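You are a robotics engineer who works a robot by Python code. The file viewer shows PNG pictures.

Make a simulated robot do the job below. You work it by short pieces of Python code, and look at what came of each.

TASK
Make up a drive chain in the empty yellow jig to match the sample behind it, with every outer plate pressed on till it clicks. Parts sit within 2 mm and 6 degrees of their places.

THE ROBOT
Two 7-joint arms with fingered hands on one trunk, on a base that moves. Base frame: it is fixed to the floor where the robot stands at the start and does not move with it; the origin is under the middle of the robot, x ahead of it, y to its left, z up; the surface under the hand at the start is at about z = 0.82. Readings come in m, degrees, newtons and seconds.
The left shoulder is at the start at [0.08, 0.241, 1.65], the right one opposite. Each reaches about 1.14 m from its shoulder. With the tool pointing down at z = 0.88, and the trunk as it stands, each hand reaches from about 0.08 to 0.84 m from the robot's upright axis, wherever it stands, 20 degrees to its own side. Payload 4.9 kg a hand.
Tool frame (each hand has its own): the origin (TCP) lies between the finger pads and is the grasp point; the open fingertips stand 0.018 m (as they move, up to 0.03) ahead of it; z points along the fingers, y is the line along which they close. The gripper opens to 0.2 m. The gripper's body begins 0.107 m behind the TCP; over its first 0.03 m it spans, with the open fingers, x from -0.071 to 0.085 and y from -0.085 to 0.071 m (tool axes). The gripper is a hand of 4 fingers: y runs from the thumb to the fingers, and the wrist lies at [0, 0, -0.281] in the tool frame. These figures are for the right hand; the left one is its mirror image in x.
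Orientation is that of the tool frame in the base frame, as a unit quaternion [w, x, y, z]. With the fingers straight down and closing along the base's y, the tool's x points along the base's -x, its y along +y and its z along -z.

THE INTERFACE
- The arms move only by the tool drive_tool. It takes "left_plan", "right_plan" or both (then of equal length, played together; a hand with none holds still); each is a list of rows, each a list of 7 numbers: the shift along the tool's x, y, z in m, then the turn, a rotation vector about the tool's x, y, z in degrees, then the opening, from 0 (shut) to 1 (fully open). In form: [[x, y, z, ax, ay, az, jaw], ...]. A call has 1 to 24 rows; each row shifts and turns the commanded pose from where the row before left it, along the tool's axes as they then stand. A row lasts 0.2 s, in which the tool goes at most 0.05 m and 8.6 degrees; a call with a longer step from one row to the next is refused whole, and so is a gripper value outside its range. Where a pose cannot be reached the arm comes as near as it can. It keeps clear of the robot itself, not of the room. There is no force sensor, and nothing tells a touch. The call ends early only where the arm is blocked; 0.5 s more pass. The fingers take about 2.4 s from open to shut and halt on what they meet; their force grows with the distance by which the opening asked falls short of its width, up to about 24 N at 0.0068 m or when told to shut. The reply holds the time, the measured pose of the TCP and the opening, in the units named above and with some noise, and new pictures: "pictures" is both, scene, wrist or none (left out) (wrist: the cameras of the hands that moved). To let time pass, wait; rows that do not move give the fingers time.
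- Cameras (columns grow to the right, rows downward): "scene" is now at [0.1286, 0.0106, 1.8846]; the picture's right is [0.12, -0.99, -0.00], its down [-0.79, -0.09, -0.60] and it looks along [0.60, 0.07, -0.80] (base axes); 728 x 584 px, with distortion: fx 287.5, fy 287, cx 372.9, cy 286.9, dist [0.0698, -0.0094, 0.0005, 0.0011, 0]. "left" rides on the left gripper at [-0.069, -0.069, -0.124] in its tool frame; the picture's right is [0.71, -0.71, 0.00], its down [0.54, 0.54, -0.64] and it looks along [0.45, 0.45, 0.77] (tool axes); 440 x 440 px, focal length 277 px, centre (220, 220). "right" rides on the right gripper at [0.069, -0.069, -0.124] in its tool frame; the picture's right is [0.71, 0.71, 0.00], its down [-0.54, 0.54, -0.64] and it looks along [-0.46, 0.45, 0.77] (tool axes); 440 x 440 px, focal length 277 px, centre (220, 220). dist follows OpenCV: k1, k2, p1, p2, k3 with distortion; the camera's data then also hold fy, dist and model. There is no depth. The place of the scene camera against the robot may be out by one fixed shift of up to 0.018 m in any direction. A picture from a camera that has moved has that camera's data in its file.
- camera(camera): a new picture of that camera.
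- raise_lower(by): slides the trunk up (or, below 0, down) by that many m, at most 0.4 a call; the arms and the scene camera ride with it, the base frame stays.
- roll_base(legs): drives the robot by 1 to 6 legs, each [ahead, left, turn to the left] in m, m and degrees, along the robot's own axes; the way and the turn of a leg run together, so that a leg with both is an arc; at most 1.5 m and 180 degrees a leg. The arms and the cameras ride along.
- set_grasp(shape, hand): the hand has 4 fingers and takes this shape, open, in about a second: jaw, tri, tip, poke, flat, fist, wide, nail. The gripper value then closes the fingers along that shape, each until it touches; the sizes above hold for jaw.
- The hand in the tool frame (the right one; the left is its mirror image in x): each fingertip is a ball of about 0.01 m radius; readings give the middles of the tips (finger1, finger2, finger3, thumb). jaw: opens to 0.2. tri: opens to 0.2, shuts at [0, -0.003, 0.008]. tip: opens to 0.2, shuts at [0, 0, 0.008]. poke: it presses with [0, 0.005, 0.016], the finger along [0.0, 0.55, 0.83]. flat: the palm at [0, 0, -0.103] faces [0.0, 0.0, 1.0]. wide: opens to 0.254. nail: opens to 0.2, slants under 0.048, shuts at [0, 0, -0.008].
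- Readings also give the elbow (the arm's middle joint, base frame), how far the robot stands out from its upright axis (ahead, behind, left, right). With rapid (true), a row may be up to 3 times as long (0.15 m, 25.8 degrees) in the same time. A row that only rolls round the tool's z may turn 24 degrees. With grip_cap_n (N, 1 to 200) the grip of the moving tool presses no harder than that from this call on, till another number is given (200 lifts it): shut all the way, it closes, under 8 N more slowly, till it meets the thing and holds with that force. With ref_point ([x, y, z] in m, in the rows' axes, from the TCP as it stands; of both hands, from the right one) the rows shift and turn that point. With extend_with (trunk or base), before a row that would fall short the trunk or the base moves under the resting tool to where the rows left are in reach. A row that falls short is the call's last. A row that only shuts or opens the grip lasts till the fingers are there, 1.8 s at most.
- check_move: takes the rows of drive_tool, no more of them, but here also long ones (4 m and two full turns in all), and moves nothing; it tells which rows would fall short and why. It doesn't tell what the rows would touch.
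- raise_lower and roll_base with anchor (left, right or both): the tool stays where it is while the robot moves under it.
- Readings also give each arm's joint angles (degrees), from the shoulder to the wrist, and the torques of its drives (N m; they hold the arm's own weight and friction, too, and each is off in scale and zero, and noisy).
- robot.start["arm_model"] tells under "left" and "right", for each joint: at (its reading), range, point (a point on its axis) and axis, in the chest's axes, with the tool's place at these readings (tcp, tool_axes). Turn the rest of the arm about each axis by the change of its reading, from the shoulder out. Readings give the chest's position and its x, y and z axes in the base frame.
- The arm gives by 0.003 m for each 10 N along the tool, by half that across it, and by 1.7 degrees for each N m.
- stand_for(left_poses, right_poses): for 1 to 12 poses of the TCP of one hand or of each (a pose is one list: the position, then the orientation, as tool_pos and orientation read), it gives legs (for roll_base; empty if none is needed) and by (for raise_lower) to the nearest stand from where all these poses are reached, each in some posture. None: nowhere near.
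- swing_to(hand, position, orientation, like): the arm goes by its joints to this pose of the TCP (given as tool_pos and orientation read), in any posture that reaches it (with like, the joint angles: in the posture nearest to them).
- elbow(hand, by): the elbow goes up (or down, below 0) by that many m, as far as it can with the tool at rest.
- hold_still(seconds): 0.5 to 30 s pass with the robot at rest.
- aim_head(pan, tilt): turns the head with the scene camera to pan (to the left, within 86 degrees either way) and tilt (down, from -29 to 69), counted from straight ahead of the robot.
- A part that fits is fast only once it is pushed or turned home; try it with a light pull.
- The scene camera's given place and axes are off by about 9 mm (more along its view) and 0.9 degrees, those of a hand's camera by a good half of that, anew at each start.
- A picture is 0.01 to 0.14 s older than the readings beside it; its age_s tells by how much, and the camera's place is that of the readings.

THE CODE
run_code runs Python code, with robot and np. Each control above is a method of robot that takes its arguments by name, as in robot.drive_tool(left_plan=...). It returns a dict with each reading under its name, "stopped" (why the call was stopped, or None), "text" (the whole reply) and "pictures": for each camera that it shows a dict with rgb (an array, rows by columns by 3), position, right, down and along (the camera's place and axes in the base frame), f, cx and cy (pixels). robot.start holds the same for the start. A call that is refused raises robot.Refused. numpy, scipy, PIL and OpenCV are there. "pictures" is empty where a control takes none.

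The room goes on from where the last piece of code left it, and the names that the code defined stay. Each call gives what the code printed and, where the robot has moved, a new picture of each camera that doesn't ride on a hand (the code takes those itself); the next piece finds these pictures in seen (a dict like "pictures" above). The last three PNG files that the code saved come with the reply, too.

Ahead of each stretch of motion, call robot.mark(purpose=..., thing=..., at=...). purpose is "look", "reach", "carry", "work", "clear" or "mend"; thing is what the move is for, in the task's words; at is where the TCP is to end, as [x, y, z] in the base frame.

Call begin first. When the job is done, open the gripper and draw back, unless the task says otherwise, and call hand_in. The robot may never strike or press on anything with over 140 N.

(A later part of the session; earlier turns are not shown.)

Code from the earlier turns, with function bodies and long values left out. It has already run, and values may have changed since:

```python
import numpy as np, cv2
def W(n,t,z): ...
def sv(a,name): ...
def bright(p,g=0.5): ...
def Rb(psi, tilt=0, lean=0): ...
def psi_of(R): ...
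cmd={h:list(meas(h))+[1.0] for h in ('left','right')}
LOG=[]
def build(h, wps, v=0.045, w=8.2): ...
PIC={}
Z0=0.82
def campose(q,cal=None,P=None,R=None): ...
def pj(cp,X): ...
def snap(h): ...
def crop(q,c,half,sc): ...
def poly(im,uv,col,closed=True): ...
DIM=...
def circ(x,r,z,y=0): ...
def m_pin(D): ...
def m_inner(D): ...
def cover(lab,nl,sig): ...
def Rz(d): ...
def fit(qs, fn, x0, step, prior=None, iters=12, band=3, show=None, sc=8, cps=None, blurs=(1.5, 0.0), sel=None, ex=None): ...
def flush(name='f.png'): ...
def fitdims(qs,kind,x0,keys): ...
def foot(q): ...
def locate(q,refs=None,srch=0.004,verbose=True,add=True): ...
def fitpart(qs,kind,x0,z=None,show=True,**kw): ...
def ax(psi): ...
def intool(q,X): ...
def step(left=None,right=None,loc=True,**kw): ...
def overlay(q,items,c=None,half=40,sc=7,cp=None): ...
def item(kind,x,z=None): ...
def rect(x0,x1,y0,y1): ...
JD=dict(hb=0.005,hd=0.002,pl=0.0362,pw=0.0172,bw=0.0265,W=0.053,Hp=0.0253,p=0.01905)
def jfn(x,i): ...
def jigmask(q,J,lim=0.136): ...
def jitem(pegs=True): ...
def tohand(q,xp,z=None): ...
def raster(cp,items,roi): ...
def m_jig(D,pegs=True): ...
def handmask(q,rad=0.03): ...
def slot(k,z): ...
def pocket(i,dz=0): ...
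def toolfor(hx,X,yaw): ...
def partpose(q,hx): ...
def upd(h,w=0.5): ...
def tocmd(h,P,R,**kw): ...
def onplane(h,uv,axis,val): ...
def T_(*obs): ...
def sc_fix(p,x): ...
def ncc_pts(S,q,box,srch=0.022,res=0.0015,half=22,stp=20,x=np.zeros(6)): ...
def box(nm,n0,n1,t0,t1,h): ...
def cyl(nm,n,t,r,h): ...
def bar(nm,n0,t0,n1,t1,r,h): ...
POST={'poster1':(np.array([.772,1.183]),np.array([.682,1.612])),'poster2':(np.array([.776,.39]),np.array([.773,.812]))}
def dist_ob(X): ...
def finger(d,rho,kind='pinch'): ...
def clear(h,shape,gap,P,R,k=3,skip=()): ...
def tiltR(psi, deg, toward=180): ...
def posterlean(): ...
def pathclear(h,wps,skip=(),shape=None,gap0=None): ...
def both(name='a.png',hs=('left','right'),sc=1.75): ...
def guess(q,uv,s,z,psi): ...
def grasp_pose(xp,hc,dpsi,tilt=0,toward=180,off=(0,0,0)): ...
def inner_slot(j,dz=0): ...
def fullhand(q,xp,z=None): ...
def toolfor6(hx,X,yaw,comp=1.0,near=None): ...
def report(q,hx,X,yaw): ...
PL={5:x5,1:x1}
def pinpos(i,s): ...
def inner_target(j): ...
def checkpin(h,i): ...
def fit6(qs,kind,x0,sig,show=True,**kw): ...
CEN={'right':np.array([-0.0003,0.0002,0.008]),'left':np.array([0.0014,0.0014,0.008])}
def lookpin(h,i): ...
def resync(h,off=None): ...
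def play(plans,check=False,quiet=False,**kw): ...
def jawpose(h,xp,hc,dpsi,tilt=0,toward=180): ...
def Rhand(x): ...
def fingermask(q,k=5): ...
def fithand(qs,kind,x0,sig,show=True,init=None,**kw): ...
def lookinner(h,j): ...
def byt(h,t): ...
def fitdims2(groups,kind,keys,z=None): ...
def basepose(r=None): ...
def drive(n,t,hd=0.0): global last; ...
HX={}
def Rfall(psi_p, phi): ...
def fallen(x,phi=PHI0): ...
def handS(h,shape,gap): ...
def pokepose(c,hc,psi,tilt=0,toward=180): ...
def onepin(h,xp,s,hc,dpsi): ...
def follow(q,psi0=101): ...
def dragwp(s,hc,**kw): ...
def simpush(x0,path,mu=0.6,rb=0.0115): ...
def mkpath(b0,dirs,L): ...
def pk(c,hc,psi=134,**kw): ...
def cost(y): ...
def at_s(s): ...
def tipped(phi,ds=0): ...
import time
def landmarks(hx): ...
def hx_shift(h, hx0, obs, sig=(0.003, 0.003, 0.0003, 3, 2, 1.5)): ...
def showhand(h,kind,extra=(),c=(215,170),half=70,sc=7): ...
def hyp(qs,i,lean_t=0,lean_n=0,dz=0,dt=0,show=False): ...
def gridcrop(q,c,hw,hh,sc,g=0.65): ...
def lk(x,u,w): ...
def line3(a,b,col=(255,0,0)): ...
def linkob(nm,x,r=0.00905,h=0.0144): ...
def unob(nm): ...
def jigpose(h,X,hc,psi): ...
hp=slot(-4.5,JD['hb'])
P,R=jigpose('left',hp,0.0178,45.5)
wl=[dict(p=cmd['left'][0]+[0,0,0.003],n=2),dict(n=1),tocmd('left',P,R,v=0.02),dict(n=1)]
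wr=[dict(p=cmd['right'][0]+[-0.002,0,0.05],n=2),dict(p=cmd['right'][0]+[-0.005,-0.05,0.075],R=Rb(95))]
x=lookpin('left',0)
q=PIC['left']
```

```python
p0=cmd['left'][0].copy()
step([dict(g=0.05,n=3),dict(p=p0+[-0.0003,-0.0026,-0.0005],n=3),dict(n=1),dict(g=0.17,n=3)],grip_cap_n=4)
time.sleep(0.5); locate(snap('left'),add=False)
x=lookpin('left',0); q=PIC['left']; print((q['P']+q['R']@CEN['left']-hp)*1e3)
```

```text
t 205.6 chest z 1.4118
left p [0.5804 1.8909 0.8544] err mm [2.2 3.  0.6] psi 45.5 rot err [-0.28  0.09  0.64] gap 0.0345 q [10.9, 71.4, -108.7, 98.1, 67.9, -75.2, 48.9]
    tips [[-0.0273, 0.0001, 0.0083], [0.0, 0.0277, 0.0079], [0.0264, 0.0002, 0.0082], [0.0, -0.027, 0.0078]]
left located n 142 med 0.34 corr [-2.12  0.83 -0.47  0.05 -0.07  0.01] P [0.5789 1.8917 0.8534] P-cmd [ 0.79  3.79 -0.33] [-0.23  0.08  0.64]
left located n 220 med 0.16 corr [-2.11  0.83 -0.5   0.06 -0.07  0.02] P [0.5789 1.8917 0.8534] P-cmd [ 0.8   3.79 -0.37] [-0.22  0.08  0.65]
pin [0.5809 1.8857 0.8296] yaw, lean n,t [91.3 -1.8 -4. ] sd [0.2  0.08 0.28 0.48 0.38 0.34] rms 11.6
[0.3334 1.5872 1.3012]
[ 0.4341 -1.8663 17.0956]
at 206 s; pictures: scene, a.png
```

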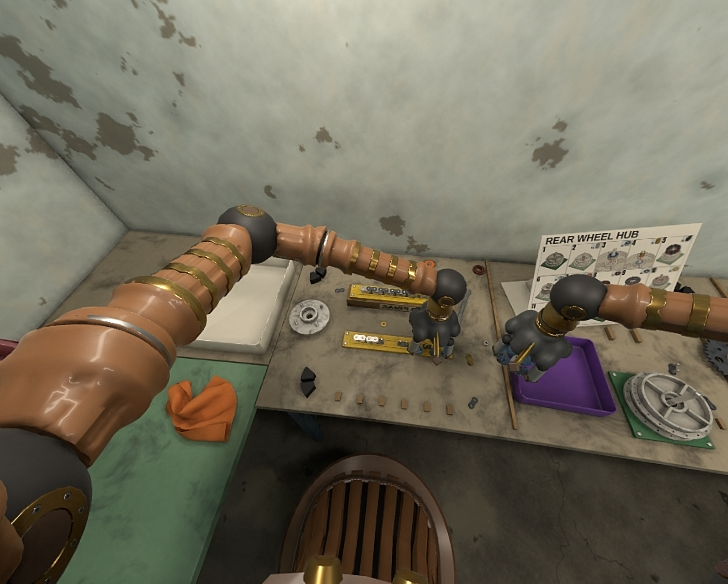

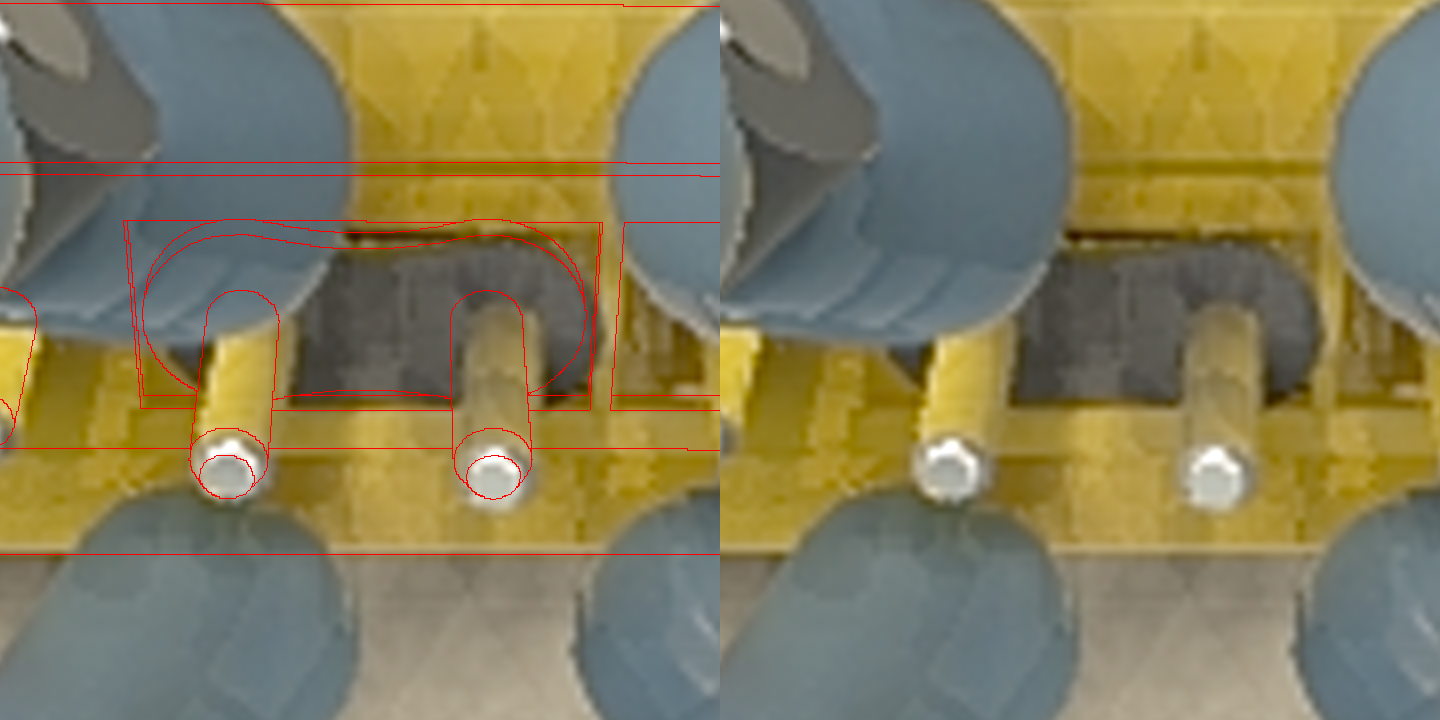

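```python
p0=cmd['left'][0].copy()
step([dict(g=0.05,n=2),dict(p=p0+[-0.0002,-0.0019,0],n=2),dict(n=1)],grip_cap_n=4)
x=lookpin('left',0); q=PIC['left']; print((q['P']+q['R']@CEN['left']-hp)*1e3)
```

```text
t 207.6 chest z 1.4118
left p [0.581  1.8889 0.8544] err mm [3.  2.9 0.6] psi 45.5 rot err [-0.28  0.09  0.64] gap 0.0098 q [10.7, 71.4, -108.6, 97.9, 68.0, -75.2, 48.9]
    tips [[-0.0148, 0.0008, 0.008], [0.0001, 0.0149, 0.0084], [0.0147, -0.0001, 0.0085], [-0.0004, -0.015, 0.0075]]
left located n 173 med 0.46 corr [-2.36  1.24 -0.37 -0.02 -0.07 -0.08] P [0.579  1.8901 0.8538] P-cmd [1.03 4.02 0.07] [-0.23  0.08  0.64]
pin [0.5801 1.8833 0.829 ] yaw, lean n,t [92.1  0.5  0. ] sd [0.4  0.29 0.42 0.93 1.   0.87] rms 11.1
[-0.4693 -0.7517  0.6903]
[ 0.4621 -3.5391 17.5303]
at 208 s; pictures: scene, a.png
```

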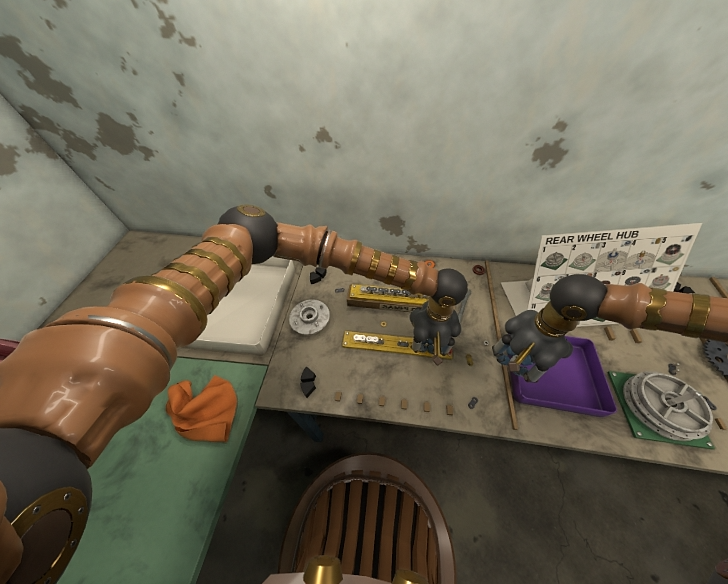

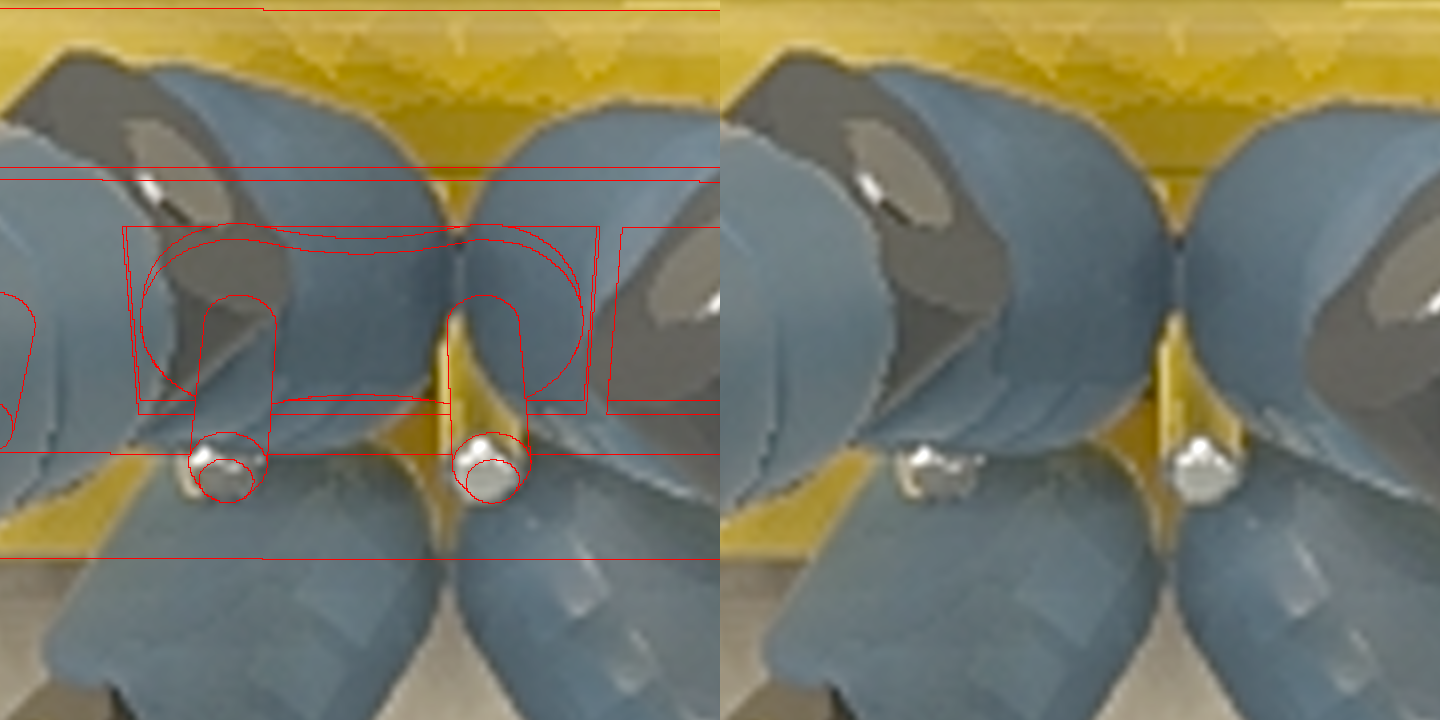

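```python
robot.mark(purpose='clear',thing='pin link',at=list(W(0.52,2.22,1.0)))
step([dict(g=0.17,p=cmd['left'][0]+[0,0.0007,0]),dict(g=0.17,n=2)])
x=lookpin('left',0); PL[0]=np.r_[x[:2],x[3]]
HX['right']=fithand([PIC['right']],'inner',HX['right'],np.array([.002,.002,.003,5,5,5]),band=2); flush()
```

```text
t 208.8 chest z 1.4118
left p [0.5809 1.889  0.8543] err mm [3.  2.3 0.5] psi 45.5 rot err [-0.36  0.18  0.64] gap 0.034 q [10.7, 71.4, -108.6, 97.9, 68.0, -75.2, 48.9]
    tips [[-0.0259, -0.0002, 0.0081], [0.0001, 0.0274, 0.0071], [0.0258, -0.0005, 0.0077], [-0.0006, -0.0273, 0.0074]]
left located n 193 med 0.30 corr [-2.23  1.3  -0.4   0.03 -0.13 -0.07] P [0.579  1.8901 0.8537] P-cmd [ 1.05  3.4  -0.05] [-0.24  0.06  0.65]
pin [0.5805 1.884  0.8293] yaw, lean n,t [90.8 -2.5  0.1] sd [0.21 0.09 0.27 0.48 0.4  0.37] rms 12.5
[-0.1094 -0.1388  0.935 ]
in hand [-0.59  0.81 21.23] [45.8 -1.4 -0. ] sd [0.05 0.03 0.66 0.22 0.89 0.38] rms 5.3
at 209 s; pictures: scene, a.png, f.png
```

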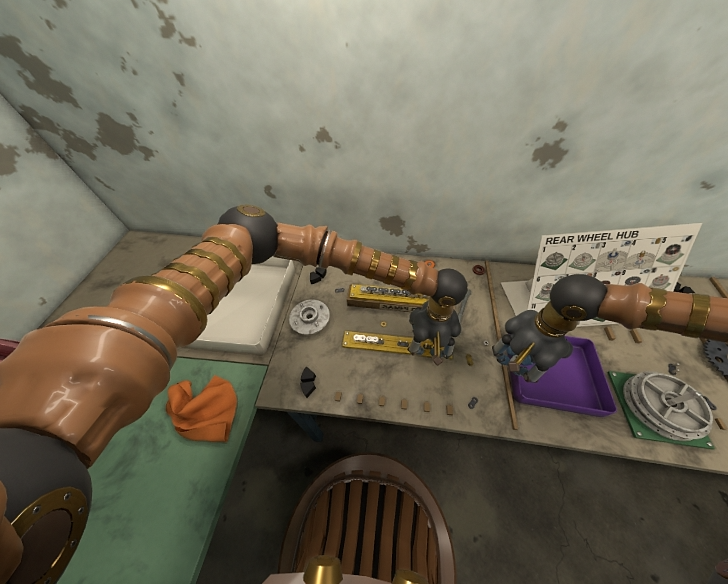

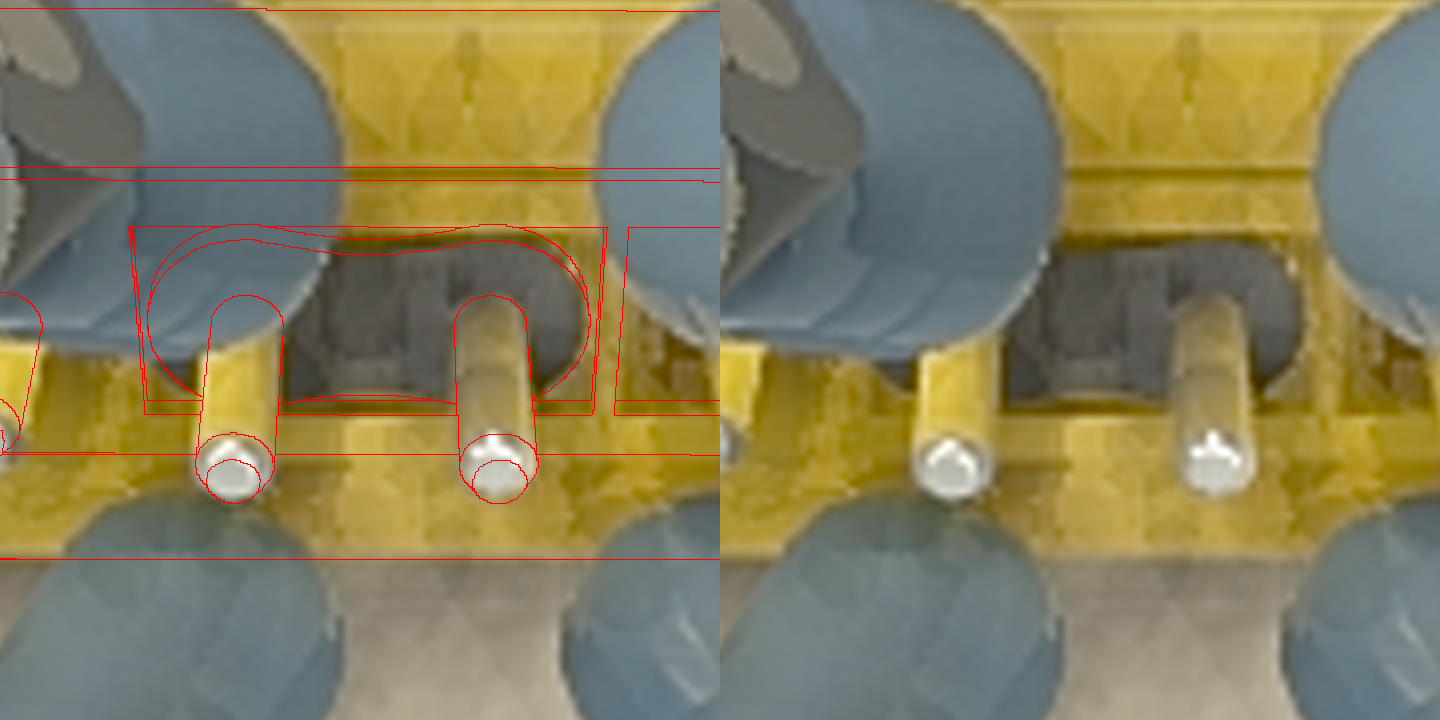

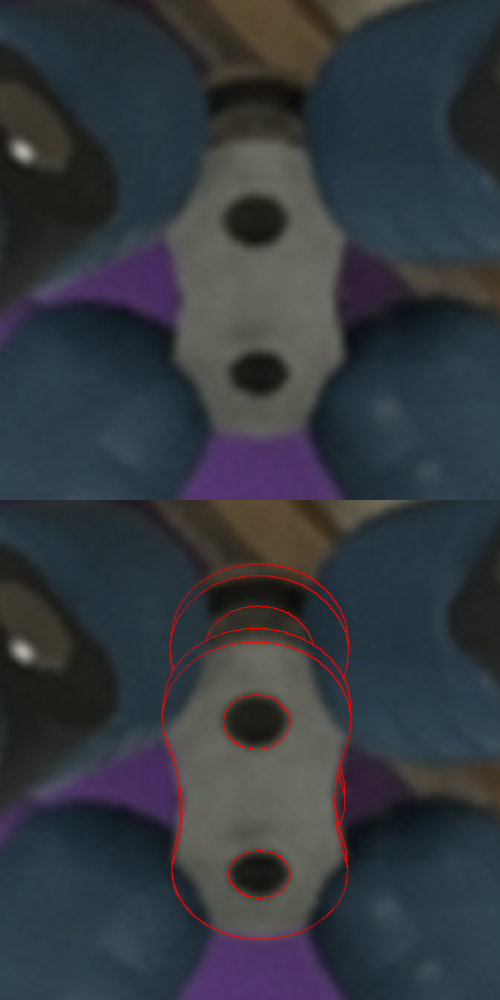

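```python
HX['right']=np.array([-0.00088,0.00055,0.0212,45.8,0.0,0.1])
PL[1]=np.array([0.5803,1.9224,91.3]); PL[2]=np.array([0.5797,1.9607,89.8])
X,yw=inner_target(1); print(X,yw)
upd('right',0.5)
P,R=toolfor6(HX['right'],X,yw,1.0,near=Rb(45)); print(P,psi_of(R))
robot.mark(purpose='carry',thing='inner link',at=list(W(*P)))
pl=cmd['left'][0]
wl=[dict(p=pl+[0,0,0.012],n=1),dict(p=pl+[0,0,0.04],n=1),dict(p=[0.56,2.03,0.96]),dict(p=[0.50,2.23,1.02])]
wr=[dict(n=3),tocmd('right',P+[-0.01,-0.04,0.07],R),tocmd('right',P+[0,0,0.03],R,v=0.03),tocmd('right',P+[0,0,0.0235],R)]
a=build('left',wl); b=build('right',wr); print([round(float(np.linalg.norm((a[min(i,len(a)-1)][0]-b[i][0])[:2])),3) for i in range(len(b))])
step(wl,wr)
q=PIC['right']
HX['right']=fithand([q],'inner',HX['right'],np.array([.001,.001,.001,3,1.5,2]),band=2); flush()
e=report(q,HX['right'],X,yw)
def pins(ii): return [(m_pin(DIM),np.r_[PL[i][:2],pocket(i)[2]],Rz(PL[i][2])) for i in ii]
showhand('right','inner',extra=pins([0,1,2]),c=(215,165),half=70,sc=5)
```

```text
pin distance 19.33
[0.5804 1.9032 0.8306] 89.49740400045557
[0.5807 1.9041 0.8518] 43.697447616698014
[0.21, 0.21, 0.244, 0.252, 0.261, 0.27, 0.283, 0.298, 0.314, 0.33, 0.353, 0.335, 0.335]
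t 212.6 chest z 1.4135
left p [0.4999 2.2322 1.0181] err mm [-0.1  2.2 -1.9] psi 45.5 rot err [-0.36  0.18  0.64] gap 0.0342 q [60.9, 89.9, -109.4, 140.2, 74.5, -77.7, 36.6]
    tips [[-0.0259, -0.0002, 0.0081], [0.0001, 0.0274, 0.0071], [0.0258, -0.0005, 0.0077], [-0.0006, -0.0273, 0.0074]]
right p [0.5832 1.9023 0.8755] err mm [-0.4 -3.3  4. ] psi 43.6 rot err [-0.64 -0.76 -0.03] gap 0.0231 q [44.1, 67.8, -111.1, 116.5, 60.0, -82.3, 124.8]
    tips [[0.0209, 0.0006, 0.0083], [0.0012, 0.0213, 0.0077], [-0.0209, 0.001, 0.0085], [-0.0002, -0.0216, 0.0077]]
left located n 507 med 0.14 corr [-3.55  0.79  0.18  0.29 -0.23  0.06] P [0.497  2.232  1.0187] P-cmd [-2.99  2.05 -1.32] [-0.07 -0.01  0.7 ]
right located n 160 med 0.29 corr [-0.21  0.72 -1.    0.14 -0.04  0.07] P [0.582  1.9041 0.8736] P-cmd [-1.58 -1.56  2.06] [-0.51 -0.79  0.03]
in hand [-1.25  1.12 22.  ] [47.3  0.8  0.7] sd [0.04 0.03 0.57 0.23 0.82 0.36] rms 7.9
part-target mm [ 1.64 -0.71 20.92] yaw err 1.49 lean n,t [0.3 0.6]
at 213 s; pictures: scene, f.png, a.png
```

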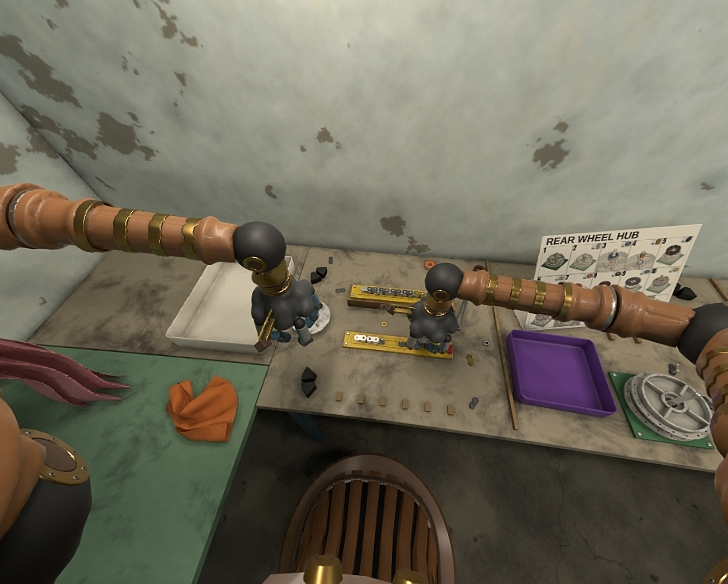

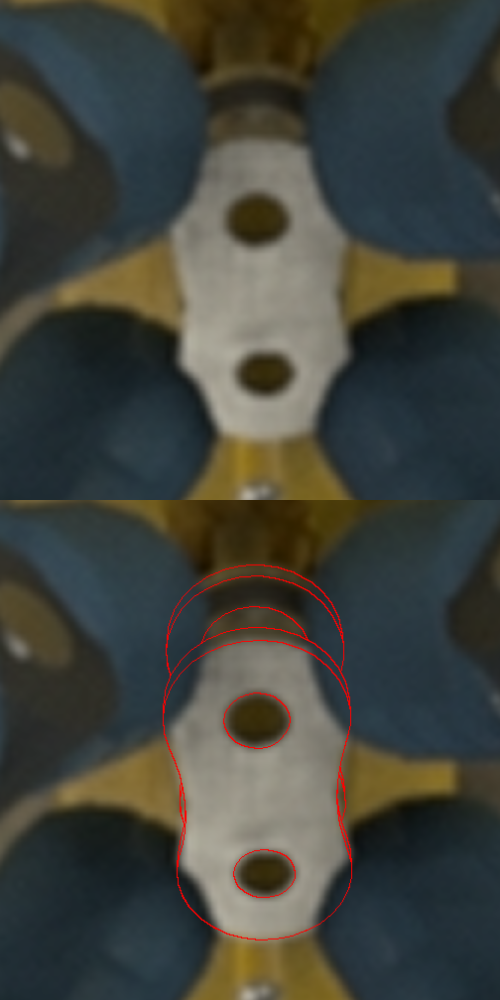

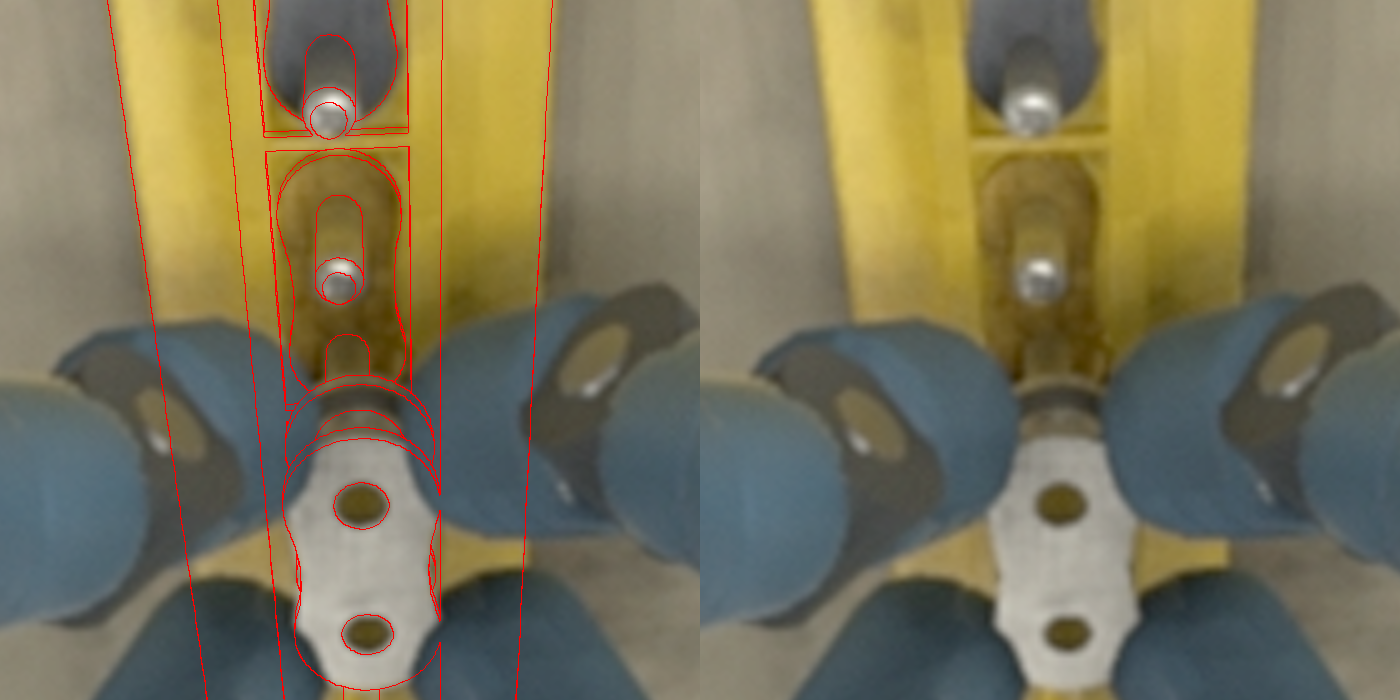

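```python
HX['right']=fithand([q],'inner',np.r_[HX['right'][:2],0.0212,HX['right'][3],0,0],np.array([.001,.001,.0003,3,.7,1]),band=2,show=False)
upd('right',1)
P,R=toolfor6(HX['right'],X,yw,0.5,near=Rb(45))
step(right=[tocmd('right',P+[0,0,0.022],R,n=2),dict(n=1)])
q=PIC['right']
HX['right']=fithand([q],'inner',HX['right'],np.array([.001,.001,.0003,3,.7,1]),band=2,show=False)
e=report(q,HX['right'],X,yw); showhand('right','inner',extra=pins([0,1,2]),c=(215,165),half=70,sc=5)
```

```text
in hand [-0.86  0.85 21.46] [47.4  0.4  0.4] sd [0.05 0.03 0.33 0.23 0.59 0.29] rms 8.1
t 213.5 chest z 1.4156
right p [0.5801 1.9038 0.8748] err mm [-1.9 -2.1  2.8] psi 41.9 rot err [-0.64 -0.53 -0.17] gap 0.0231 q [43.9, 67.7, -111.1, 116.1, 60.5, -82.4, 126.4]
    tips [[0.0209, 0.0006, 0.0083], [0.0012, 0.0213, 0.0077], [-0.0209, 0.001, 0.0085], [-0.0002, -0.0216, 0.0077]]
right located n 208 med 0.26 corr [ 1.03  0.05 -0.59  0.03  0.    0.04] P [0.5806 1.9043 0.8741] P-cmd [-1.41 -1.57  2.06] [-0.66 -0.47 -0.16]
in hand [-0.98  0.89 21.6 ] [47.1  0.6  0.3] sd [0.04 0.03 0.32 0.23 0.57 0.28] rms 8.3
part-target mm [-0.01 -0.18 21.86] yaw err -0.43 lean n,t [0.7 0.3]
at 213 s; pictures: scene, a.png
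```

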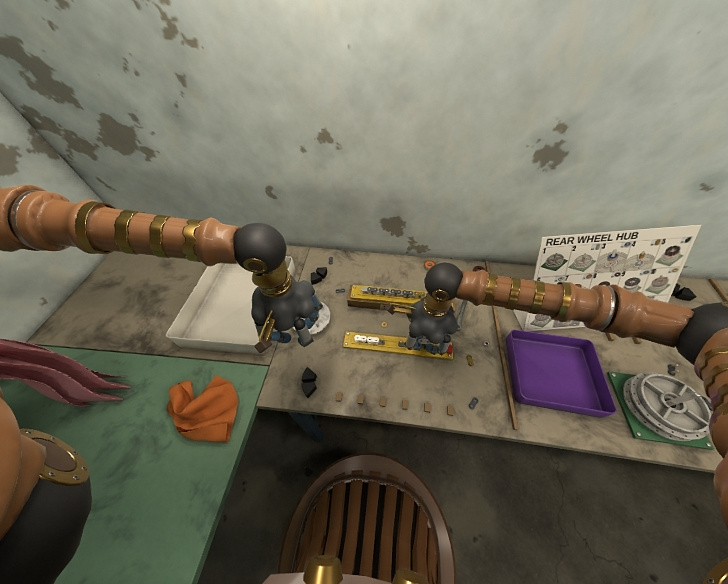

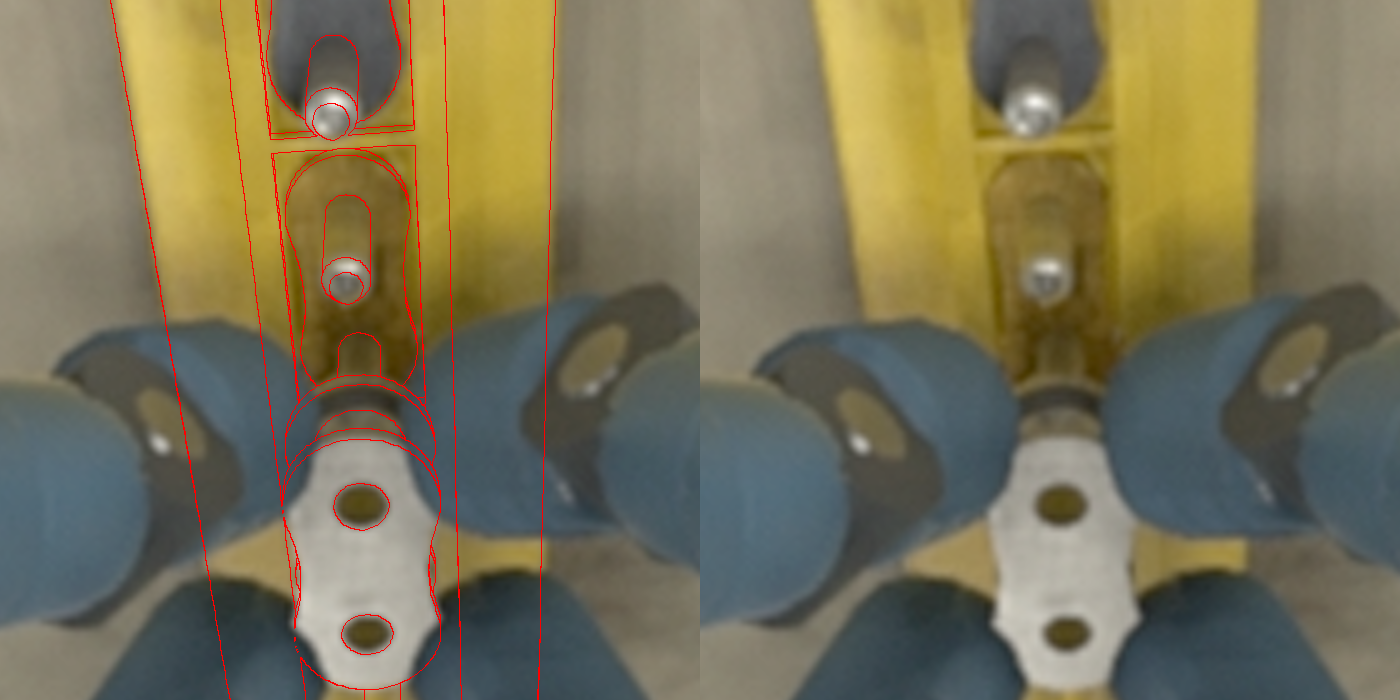

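```python
step(right=[dict(p=cmd['right'][0]+[0,0.0002,-0.008],n=4)])
q=PIC['right']
hx=fithand([q],'inner',HX['right'],np.array([.002,.002,.002,3,3,3]),band=2,show=False)
e=report(q,hx,X,yw); showhand('right','inner',extra=pins([0,1,2]),c=(215,165),half=70,sc=5)
```

```text
t 214.6 chest z 1.4156
right p [0.5813 1.9028 0.8656] err mm [-0.7 -3.2  1.6] psi 41.9 rot err [-0.64 -0.53 -0.17] gap 0.023 q [44.0, 67.1, -111.7, 115.5, 59.8, -81.9, 126.0]
    tips [[0.0209, 0.0006, 0.0083], [-0.0002, 0.0221, 0.0079], [-0.0221, -0.0005, 0.0078], [-0.0002, -0.0216, 0.0077]]
right located n 279 med 0.22 corr [-0.3  -0.08  0.26  0.06 -0.04 -0.01] P [0.5807 1.9039 0.8659] P-cmd [-1.3  -2.19  1.85] [-0.67 -0.48 -0.16]
in hand [-1.88  1.43 22.74] [45.9  1.   0.8] sd [0.05 0.03 0.79 0.21 1.01 0.41] rms 7.9
part-target mm [-0.2  -1.6  12.52] yaw err -1.62 lean n,t [1.1 0.7]
at 215 s; pictures: scene, a.png
```

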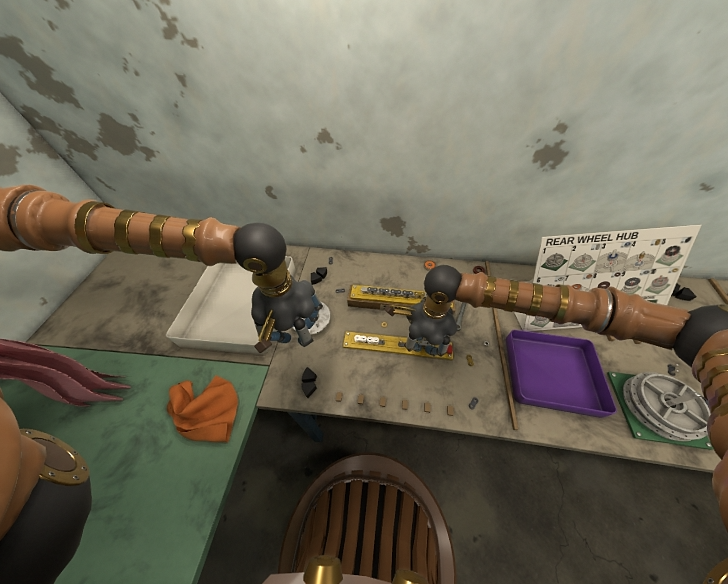

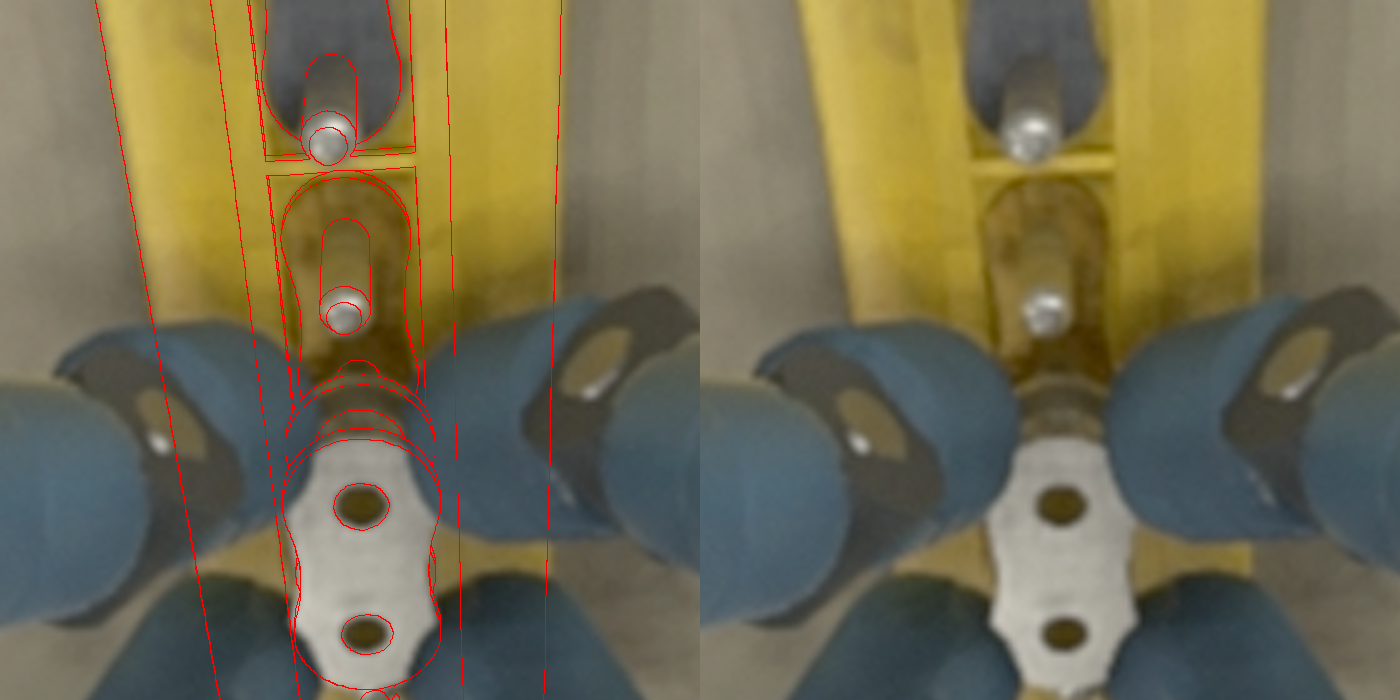

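```python
step(right=[dict(p=cmd['right'][0]+[0,0.0004,-0.0115],n=4),dict(n=1),dict(g=0.19,n=2)])
time.sleep(0.4); locate(snap('right'),add=False); x=lookinner('right',1)
```

```text
t 216.9 chest z 1.4156
right p [0.581  1.9024 0.8554] err mm [-1.  -4.   2.9] psi 41.9 rot err [-0.64 -0.53 -0.17] gap 0.0378 q [43.9, 66.3, -112.4, 114.4, 58.9, -81.3, 125.6]
    tips [[0.0287, -0.0004, 0.0087], [-0.0004, 0.0287, 0.0082], [-0.0287, 0.0, 0.0081], [-0.0004, -0.0287, 0.0076]]
right located n 161 med 0.25 corr [ 0.23 -0.22 -0.56  0.07  0.1  -0.01] P [0.5811 1.9042 0.8543] P-cmd [-0.91 -2.23  1.78] [-0.62 -0.4  -0.2 ]
right located n 178 med 0.16 corr [ 0.21 -0.2  -0.58  0.06  0.09 -0.01] P [0.5811 1.9042 0.8543] P-cmd [-0.93 -2.22  1.77] [-0.63 -0.4  -0.2 ]
inner [0.5804 1.9051 0.8333] yaw, lean n,t [86.6  2.  -0.4] sd [0.14 0.19 0.22 0.23 0.57 0.32] rms 11.1
[-0.0236  1.9736  2.6323]
at 217 s; pictures: scene, a.png
```

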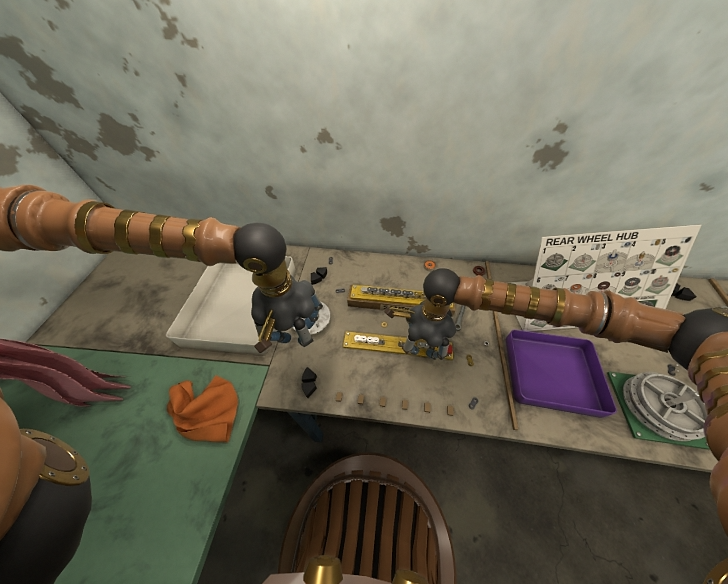

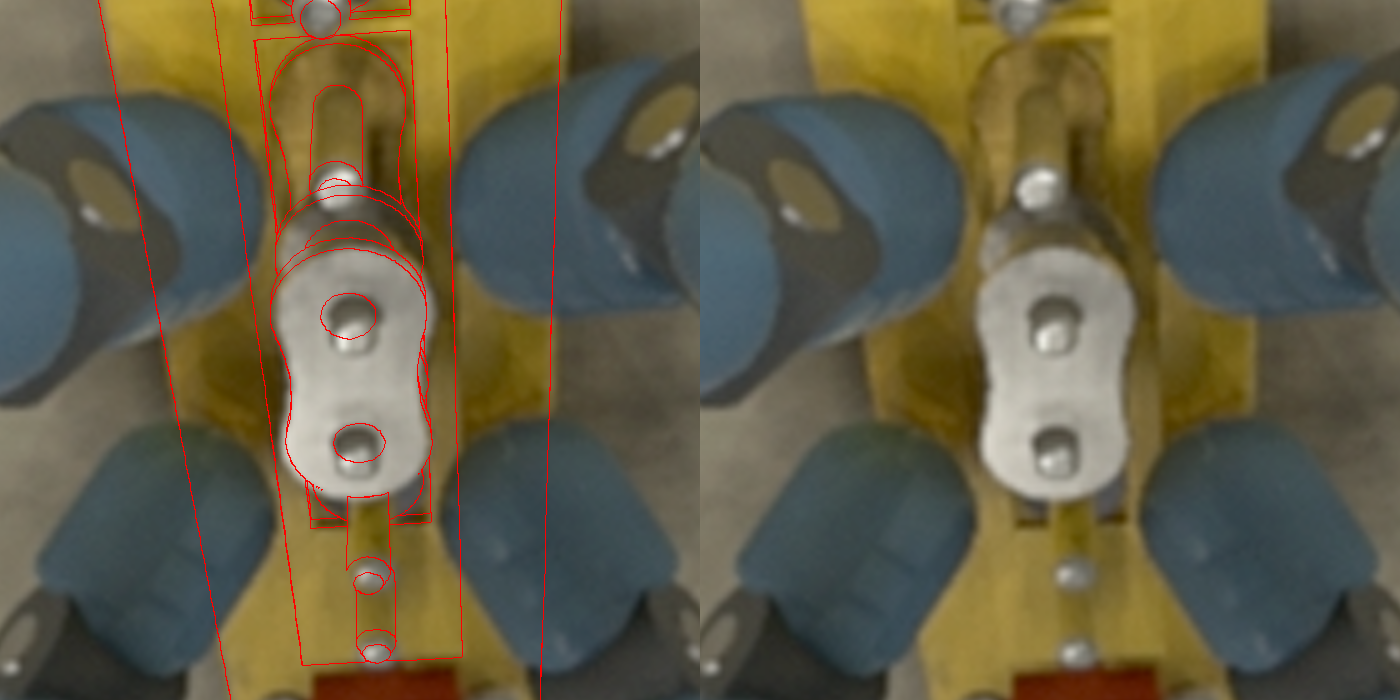

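```python
q=PIC['right']; cp=campose(q); X=inner_slot(1)
c=pj(cp,X+[0,0,.014])
def tops(X,yw,z): return [np.r_[X[:2]+ax(yw)[:2]*s*DIM['p']/2,z] for s in (-1,1)]
im,f=crop(bright(q,0.8),c,35,14)
zt=pocket(0)[2]+DIM['H']; zl=X[2]+DIM['hi']
Xo=np.r_[0.5804,1.9033,X[2]]
for Pc in tops(Xo,87,zt): poly(im,f(pj(cp,circ(0,DIM['rt'],0)+Pc)),(255,0,0))
for Pc in tops(Xo,87,zl): poly(im,f(pj(cp,circ(0,DIM['rhi'],0)+Pc)),(0,255,0))
for Pc in (np.r_[pinpos(1,1)[:2],zt],np.r_[pinpos(0,-1)[:2],zt]): poly(im,f(pj(cp,circ(0,DIM['rt'],0)+Pc)),(255,0,0))
sv(im,'a.png')
ql=[v for v in LOG if v['h']=='left' and abs(v.get('time',0)-112.8)<0.06][0]; X5=inner_slot(5); cp5=campose(ql)
im,f=crop(bright(ql,1.0),pj(cp5,X5+[0,0,.014]),35,14)
for Pc in tops(X5,90.5,zt): poly(im,f(pj(cp5,circ(0,DIM['rt'],0)+Pc)),(255,0,0))
for Pc in tops(X5,90.5,zl): poly(im,f(pj(cp5,circ(0,DIM['rhi'],0)+Pc)),(0,255,0))
sv(im,'b.png')
```

```text
at 217 s; pictures: a.png, b.png
```

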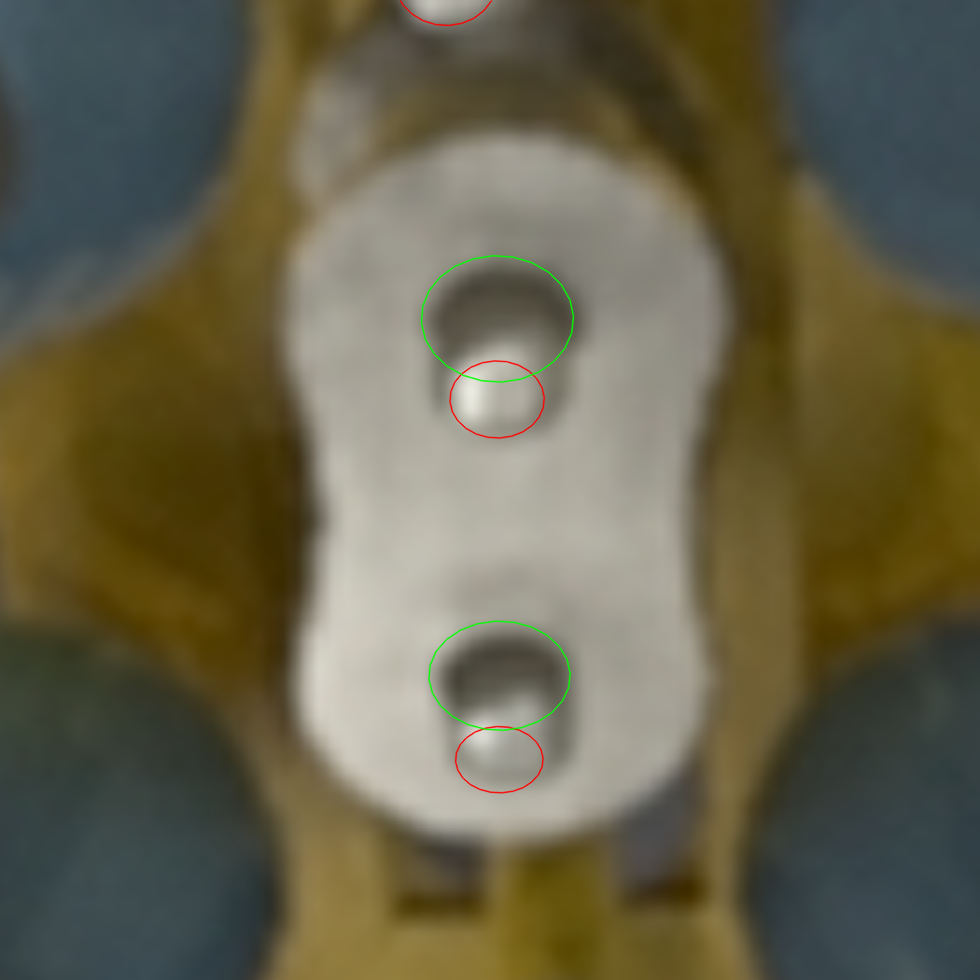

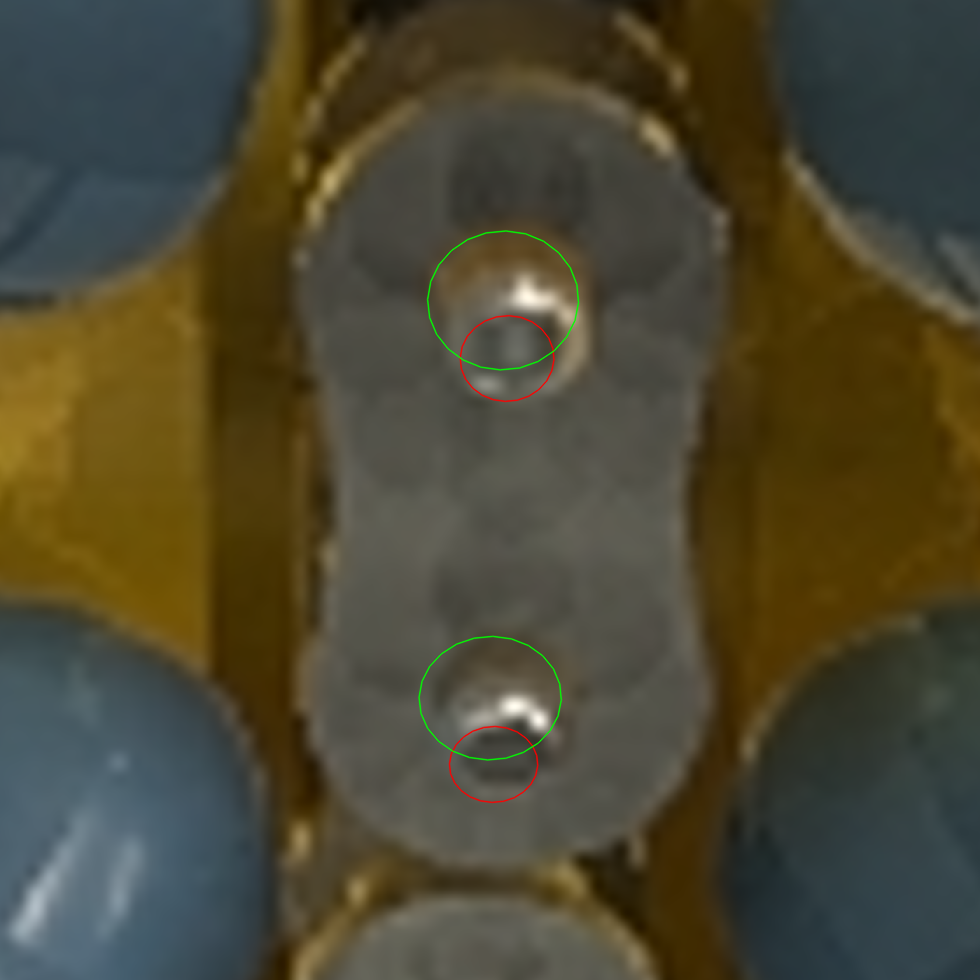

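```python
IL={1:np.array([0.5804,1.9033,87.0])}
PARTS={'A':[0.61,1.218,-15],'I4':[0.447,1.136,68],'I5':[0.468,0.984,20],'I6':[0.838,0.99,110],'I7':[0.84,0.89,-30],'P5':[0.527,1.175,20],'P6':[0.598,0.753,110]}
xA=np.array(PARTS['A'],float)
for s in (-1,1):
    for d in (-35,-25,-15,15,25,35):
        c=lk(xA,s*0.00956,0); R=Rb(xA[2]+d); P=np.r_[c[:2],Z0+0.017+0.008]
        print('A tip',s,d,clear('left','tip',0.022,P,R),clear('left','tipc',0.004,P,R,1))
for nm in ('I4','I5','I6','I7'):
    for h in ('left','right'):
        for d in (-135,-45,45,135):
            P,R=jawpose(h,np.array(PARTS[nm],float),0.0148,d); print(nm,h,round(psi_of(R)),clear(h,'jaw',0.042,P,R,2))
print(POST)
```

```text
A tip -1 -35 [(-14.0, 'hub'), (-2.4, 'hubshaft'), (6.5, 'sprocket'), ('low', 5.5)] [(-14.0, 'hub'), ('low', 5.5)]
A tip -1 -25 [(-14.0, 'hub'), (-14.0, 'hubshaft'), (12.8, 'hubbase'), ('low', 5.5)] [(-14.0, 'hub'), ('low', 5.5)]
A tip -1 -15 [(-14.0, 'hub'), (5.2, 'hubshaft'), (14.5, 'hubbase'), ('low', 5.5)] [(-14.0, 'hub'), ('low', 5.5)]
A tip -1 15 [(5.6, 'hub'), (9.9, 'hubbase'), (19.7, 'hubshaft'), ('low', 5.5)] [(-2.6, 'hubbase'), ('low', 5.5)]
A tip -1 25 [(6.3, 'hubbase'), (13.8, 'hub'), (18.7, 'poster1'), ('low', 5.5)] [(7.8, 'hubbase'), ('low', 5.5)]
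A tip -1 35 [(3.0, 'hubbase'), (6.9, 'hub'), (14.0, 'bl1'), ('low', 5.5)] [(-3.3, 'st1.18'), ('low', 5.5)]
A tip 1 -35 [(-14.0, 'hub'), (6.5, 'sprocket'), (11.3, 'hubshaft'), ('low', 5.5)] [(-14.0, 'hub'), ('low', 5.5)]
A tip 1 -25 [(-14.0, 'hub'), (-11.5, 'hubshaft'), (14.5, 'hubbase'), ('low', 5.5)] [(-14.0, 'hub'), ('low', 5.5)]
A tip 1 -15 [(-14.0, 'hub'), (3.2, 'hubshaft'), (14.5, 'hubbase'), ('low', 5.5)] [(-14.0, 'hub'), ('low', 5.5)]
A tip 1 15 [(6.3, 'poster1'), (8.5, 'hub'), (16.9, 'hubbase'), ('low', 5.5)] [(1.4, 'hubbase'), ('low', 5.5)]
A tip 1 25 [(3.6, 'poster1'), (17.7, 'st1.18'), (24.4, 'hubbase'), ('low', 5.5)] [(3.6, 'poster1'), ('low', 5.5)]
A tip 1 35 [(4.8, 'poster1'), (17.2, 'st1.18'), (20.9, 'hubbase'), ('low', 5.5)] [(3.8, 'bl1'), ('low', 5.5)]
I4 left -67 [(4.2, 'st1.13'), (9.3, 'gw1.08'), ('low', 3.3)]
I4 left 23 [(3.2, 'st1.13'), (9.8, 'gw1.08'), ('low', 3.3)]
I4 left 113 [(0.8, 'st1.13'), (8.0, 'gw1.08'), ('low', 3.3)]
I4 left -157 [(1.8, 'st1.13'), (7.5, 'gw1.08'), ('low', 3.3)]
I4 right -67 [(2.3, 'st1.13'), (8.4, 'gw1.08'), ('low', 3.3)]
I4 right 23 [(2.7, 'st1.13'), (8.7, 'gw1.08'), ('low', 3.3)]
I4 right 113 [(2.6, 'st1.13'), (8.8, 'gw1.08'), ('low', 3.3)]
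I4 right -157 [(2.2, 'st1.13'), (8.5, 'gw1.08'), ('low', 3.3)]
I5 left -115 [(-7.0, 'div2'), (-2.4, 'gw1.03'), ('low', 3.3)]
I5 left -25 [(-6.0, 'div2'), (-3.9, 'gw1.03'), ('low', 3.3)]
I5 left 65 [(-7.9, 'div2'), (-1.5, 'gw1.03'), ('low', 3.3)]
I5 left 155 [(-8.5, 'div2'), (-0.2, 'gw1.03'), ('low', 3.3)]
I5 right -115 [(-7.7, 'div2'), (-1.7, 'gw1.03'), ('low', 3.3)]
I5 right -25 [(-7.4, 'div2'), (-2.1, 'gw1.03'), ('low', 3.3)]
I5 right 65 [(-7.2, 'div2'), (-2.4, 'gw1.03'), ('low', 3.3)]
I5 right 155 [(-7.5, 'div2'), (-2.0, 'gw1.03'), ('low', 3.3)]
I6 left -25 [(-0.4, 'div2'), (12.9, 'damp3'), ('low', 3.3)]
I6 left 65 [(-2.8, 'div2'), (15.1, 'damp3'), ('low', 3.3)]
I6 left 155 [(-3.9, 'div2'), (14.5, 'damp3'), ('low', 3.3)]
I6 left -115 [(-1.5, 'div2'), (12.2, 'damp3'), ('low', 3.3)]
I6 right -25 [(-2.1, 'div2'), (13.4, 'damp3'), ('low', 3.3)]
I6 right 65 [(-1.8, 'div2'), (13.4, 'damp3'), ('low', 3.3)]
I6 right 155 [(-2.2, 'div2'), (13.9, 'damp3'), ('low', 3.3)]
I6 right -115 [(-2.5, 'div2'), (13.8, 'damp3'), ('low', 3.3)]
I7 left -165 [(7.1, 'poster2'), (8.7, 'div2'), ('low', 3.3)]
I7 left -75 [(6.7, 'div2'), (9.7, 'poster2'), ('low', 3.3)]
I7 left 15 [(7.4, 'div2'), (9.0, 'poster2'), ('low', 3.3)]
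I7 left 105 [(6.3, 'poster2'), (9.2, 'div2'), ('low', 3.3)]
I7 right -165 [(7.7, 'poster2'), (8.2, 'div2'), ('low', 3.3)]
I7 right -75 [(7.8, 'poster2'), (8.2, 'div2'), ('low', 3.3)]
I7 right 15 [(7.9, 'div2'), (8.3, 'poster2'), ('low', 3.3)]
I7 right 105 [(7.9, 'div2'), (8.2, 'poster2'), ('low', 3.3)]
{'poster1': (array([0.772, 1.183]), array([0.682, 1.612])), 'poster2': (array([0.776, 0.39 ]), array([0.773, 0.812]))}
at 217 s; pictures: none, as the robot has not moved
```

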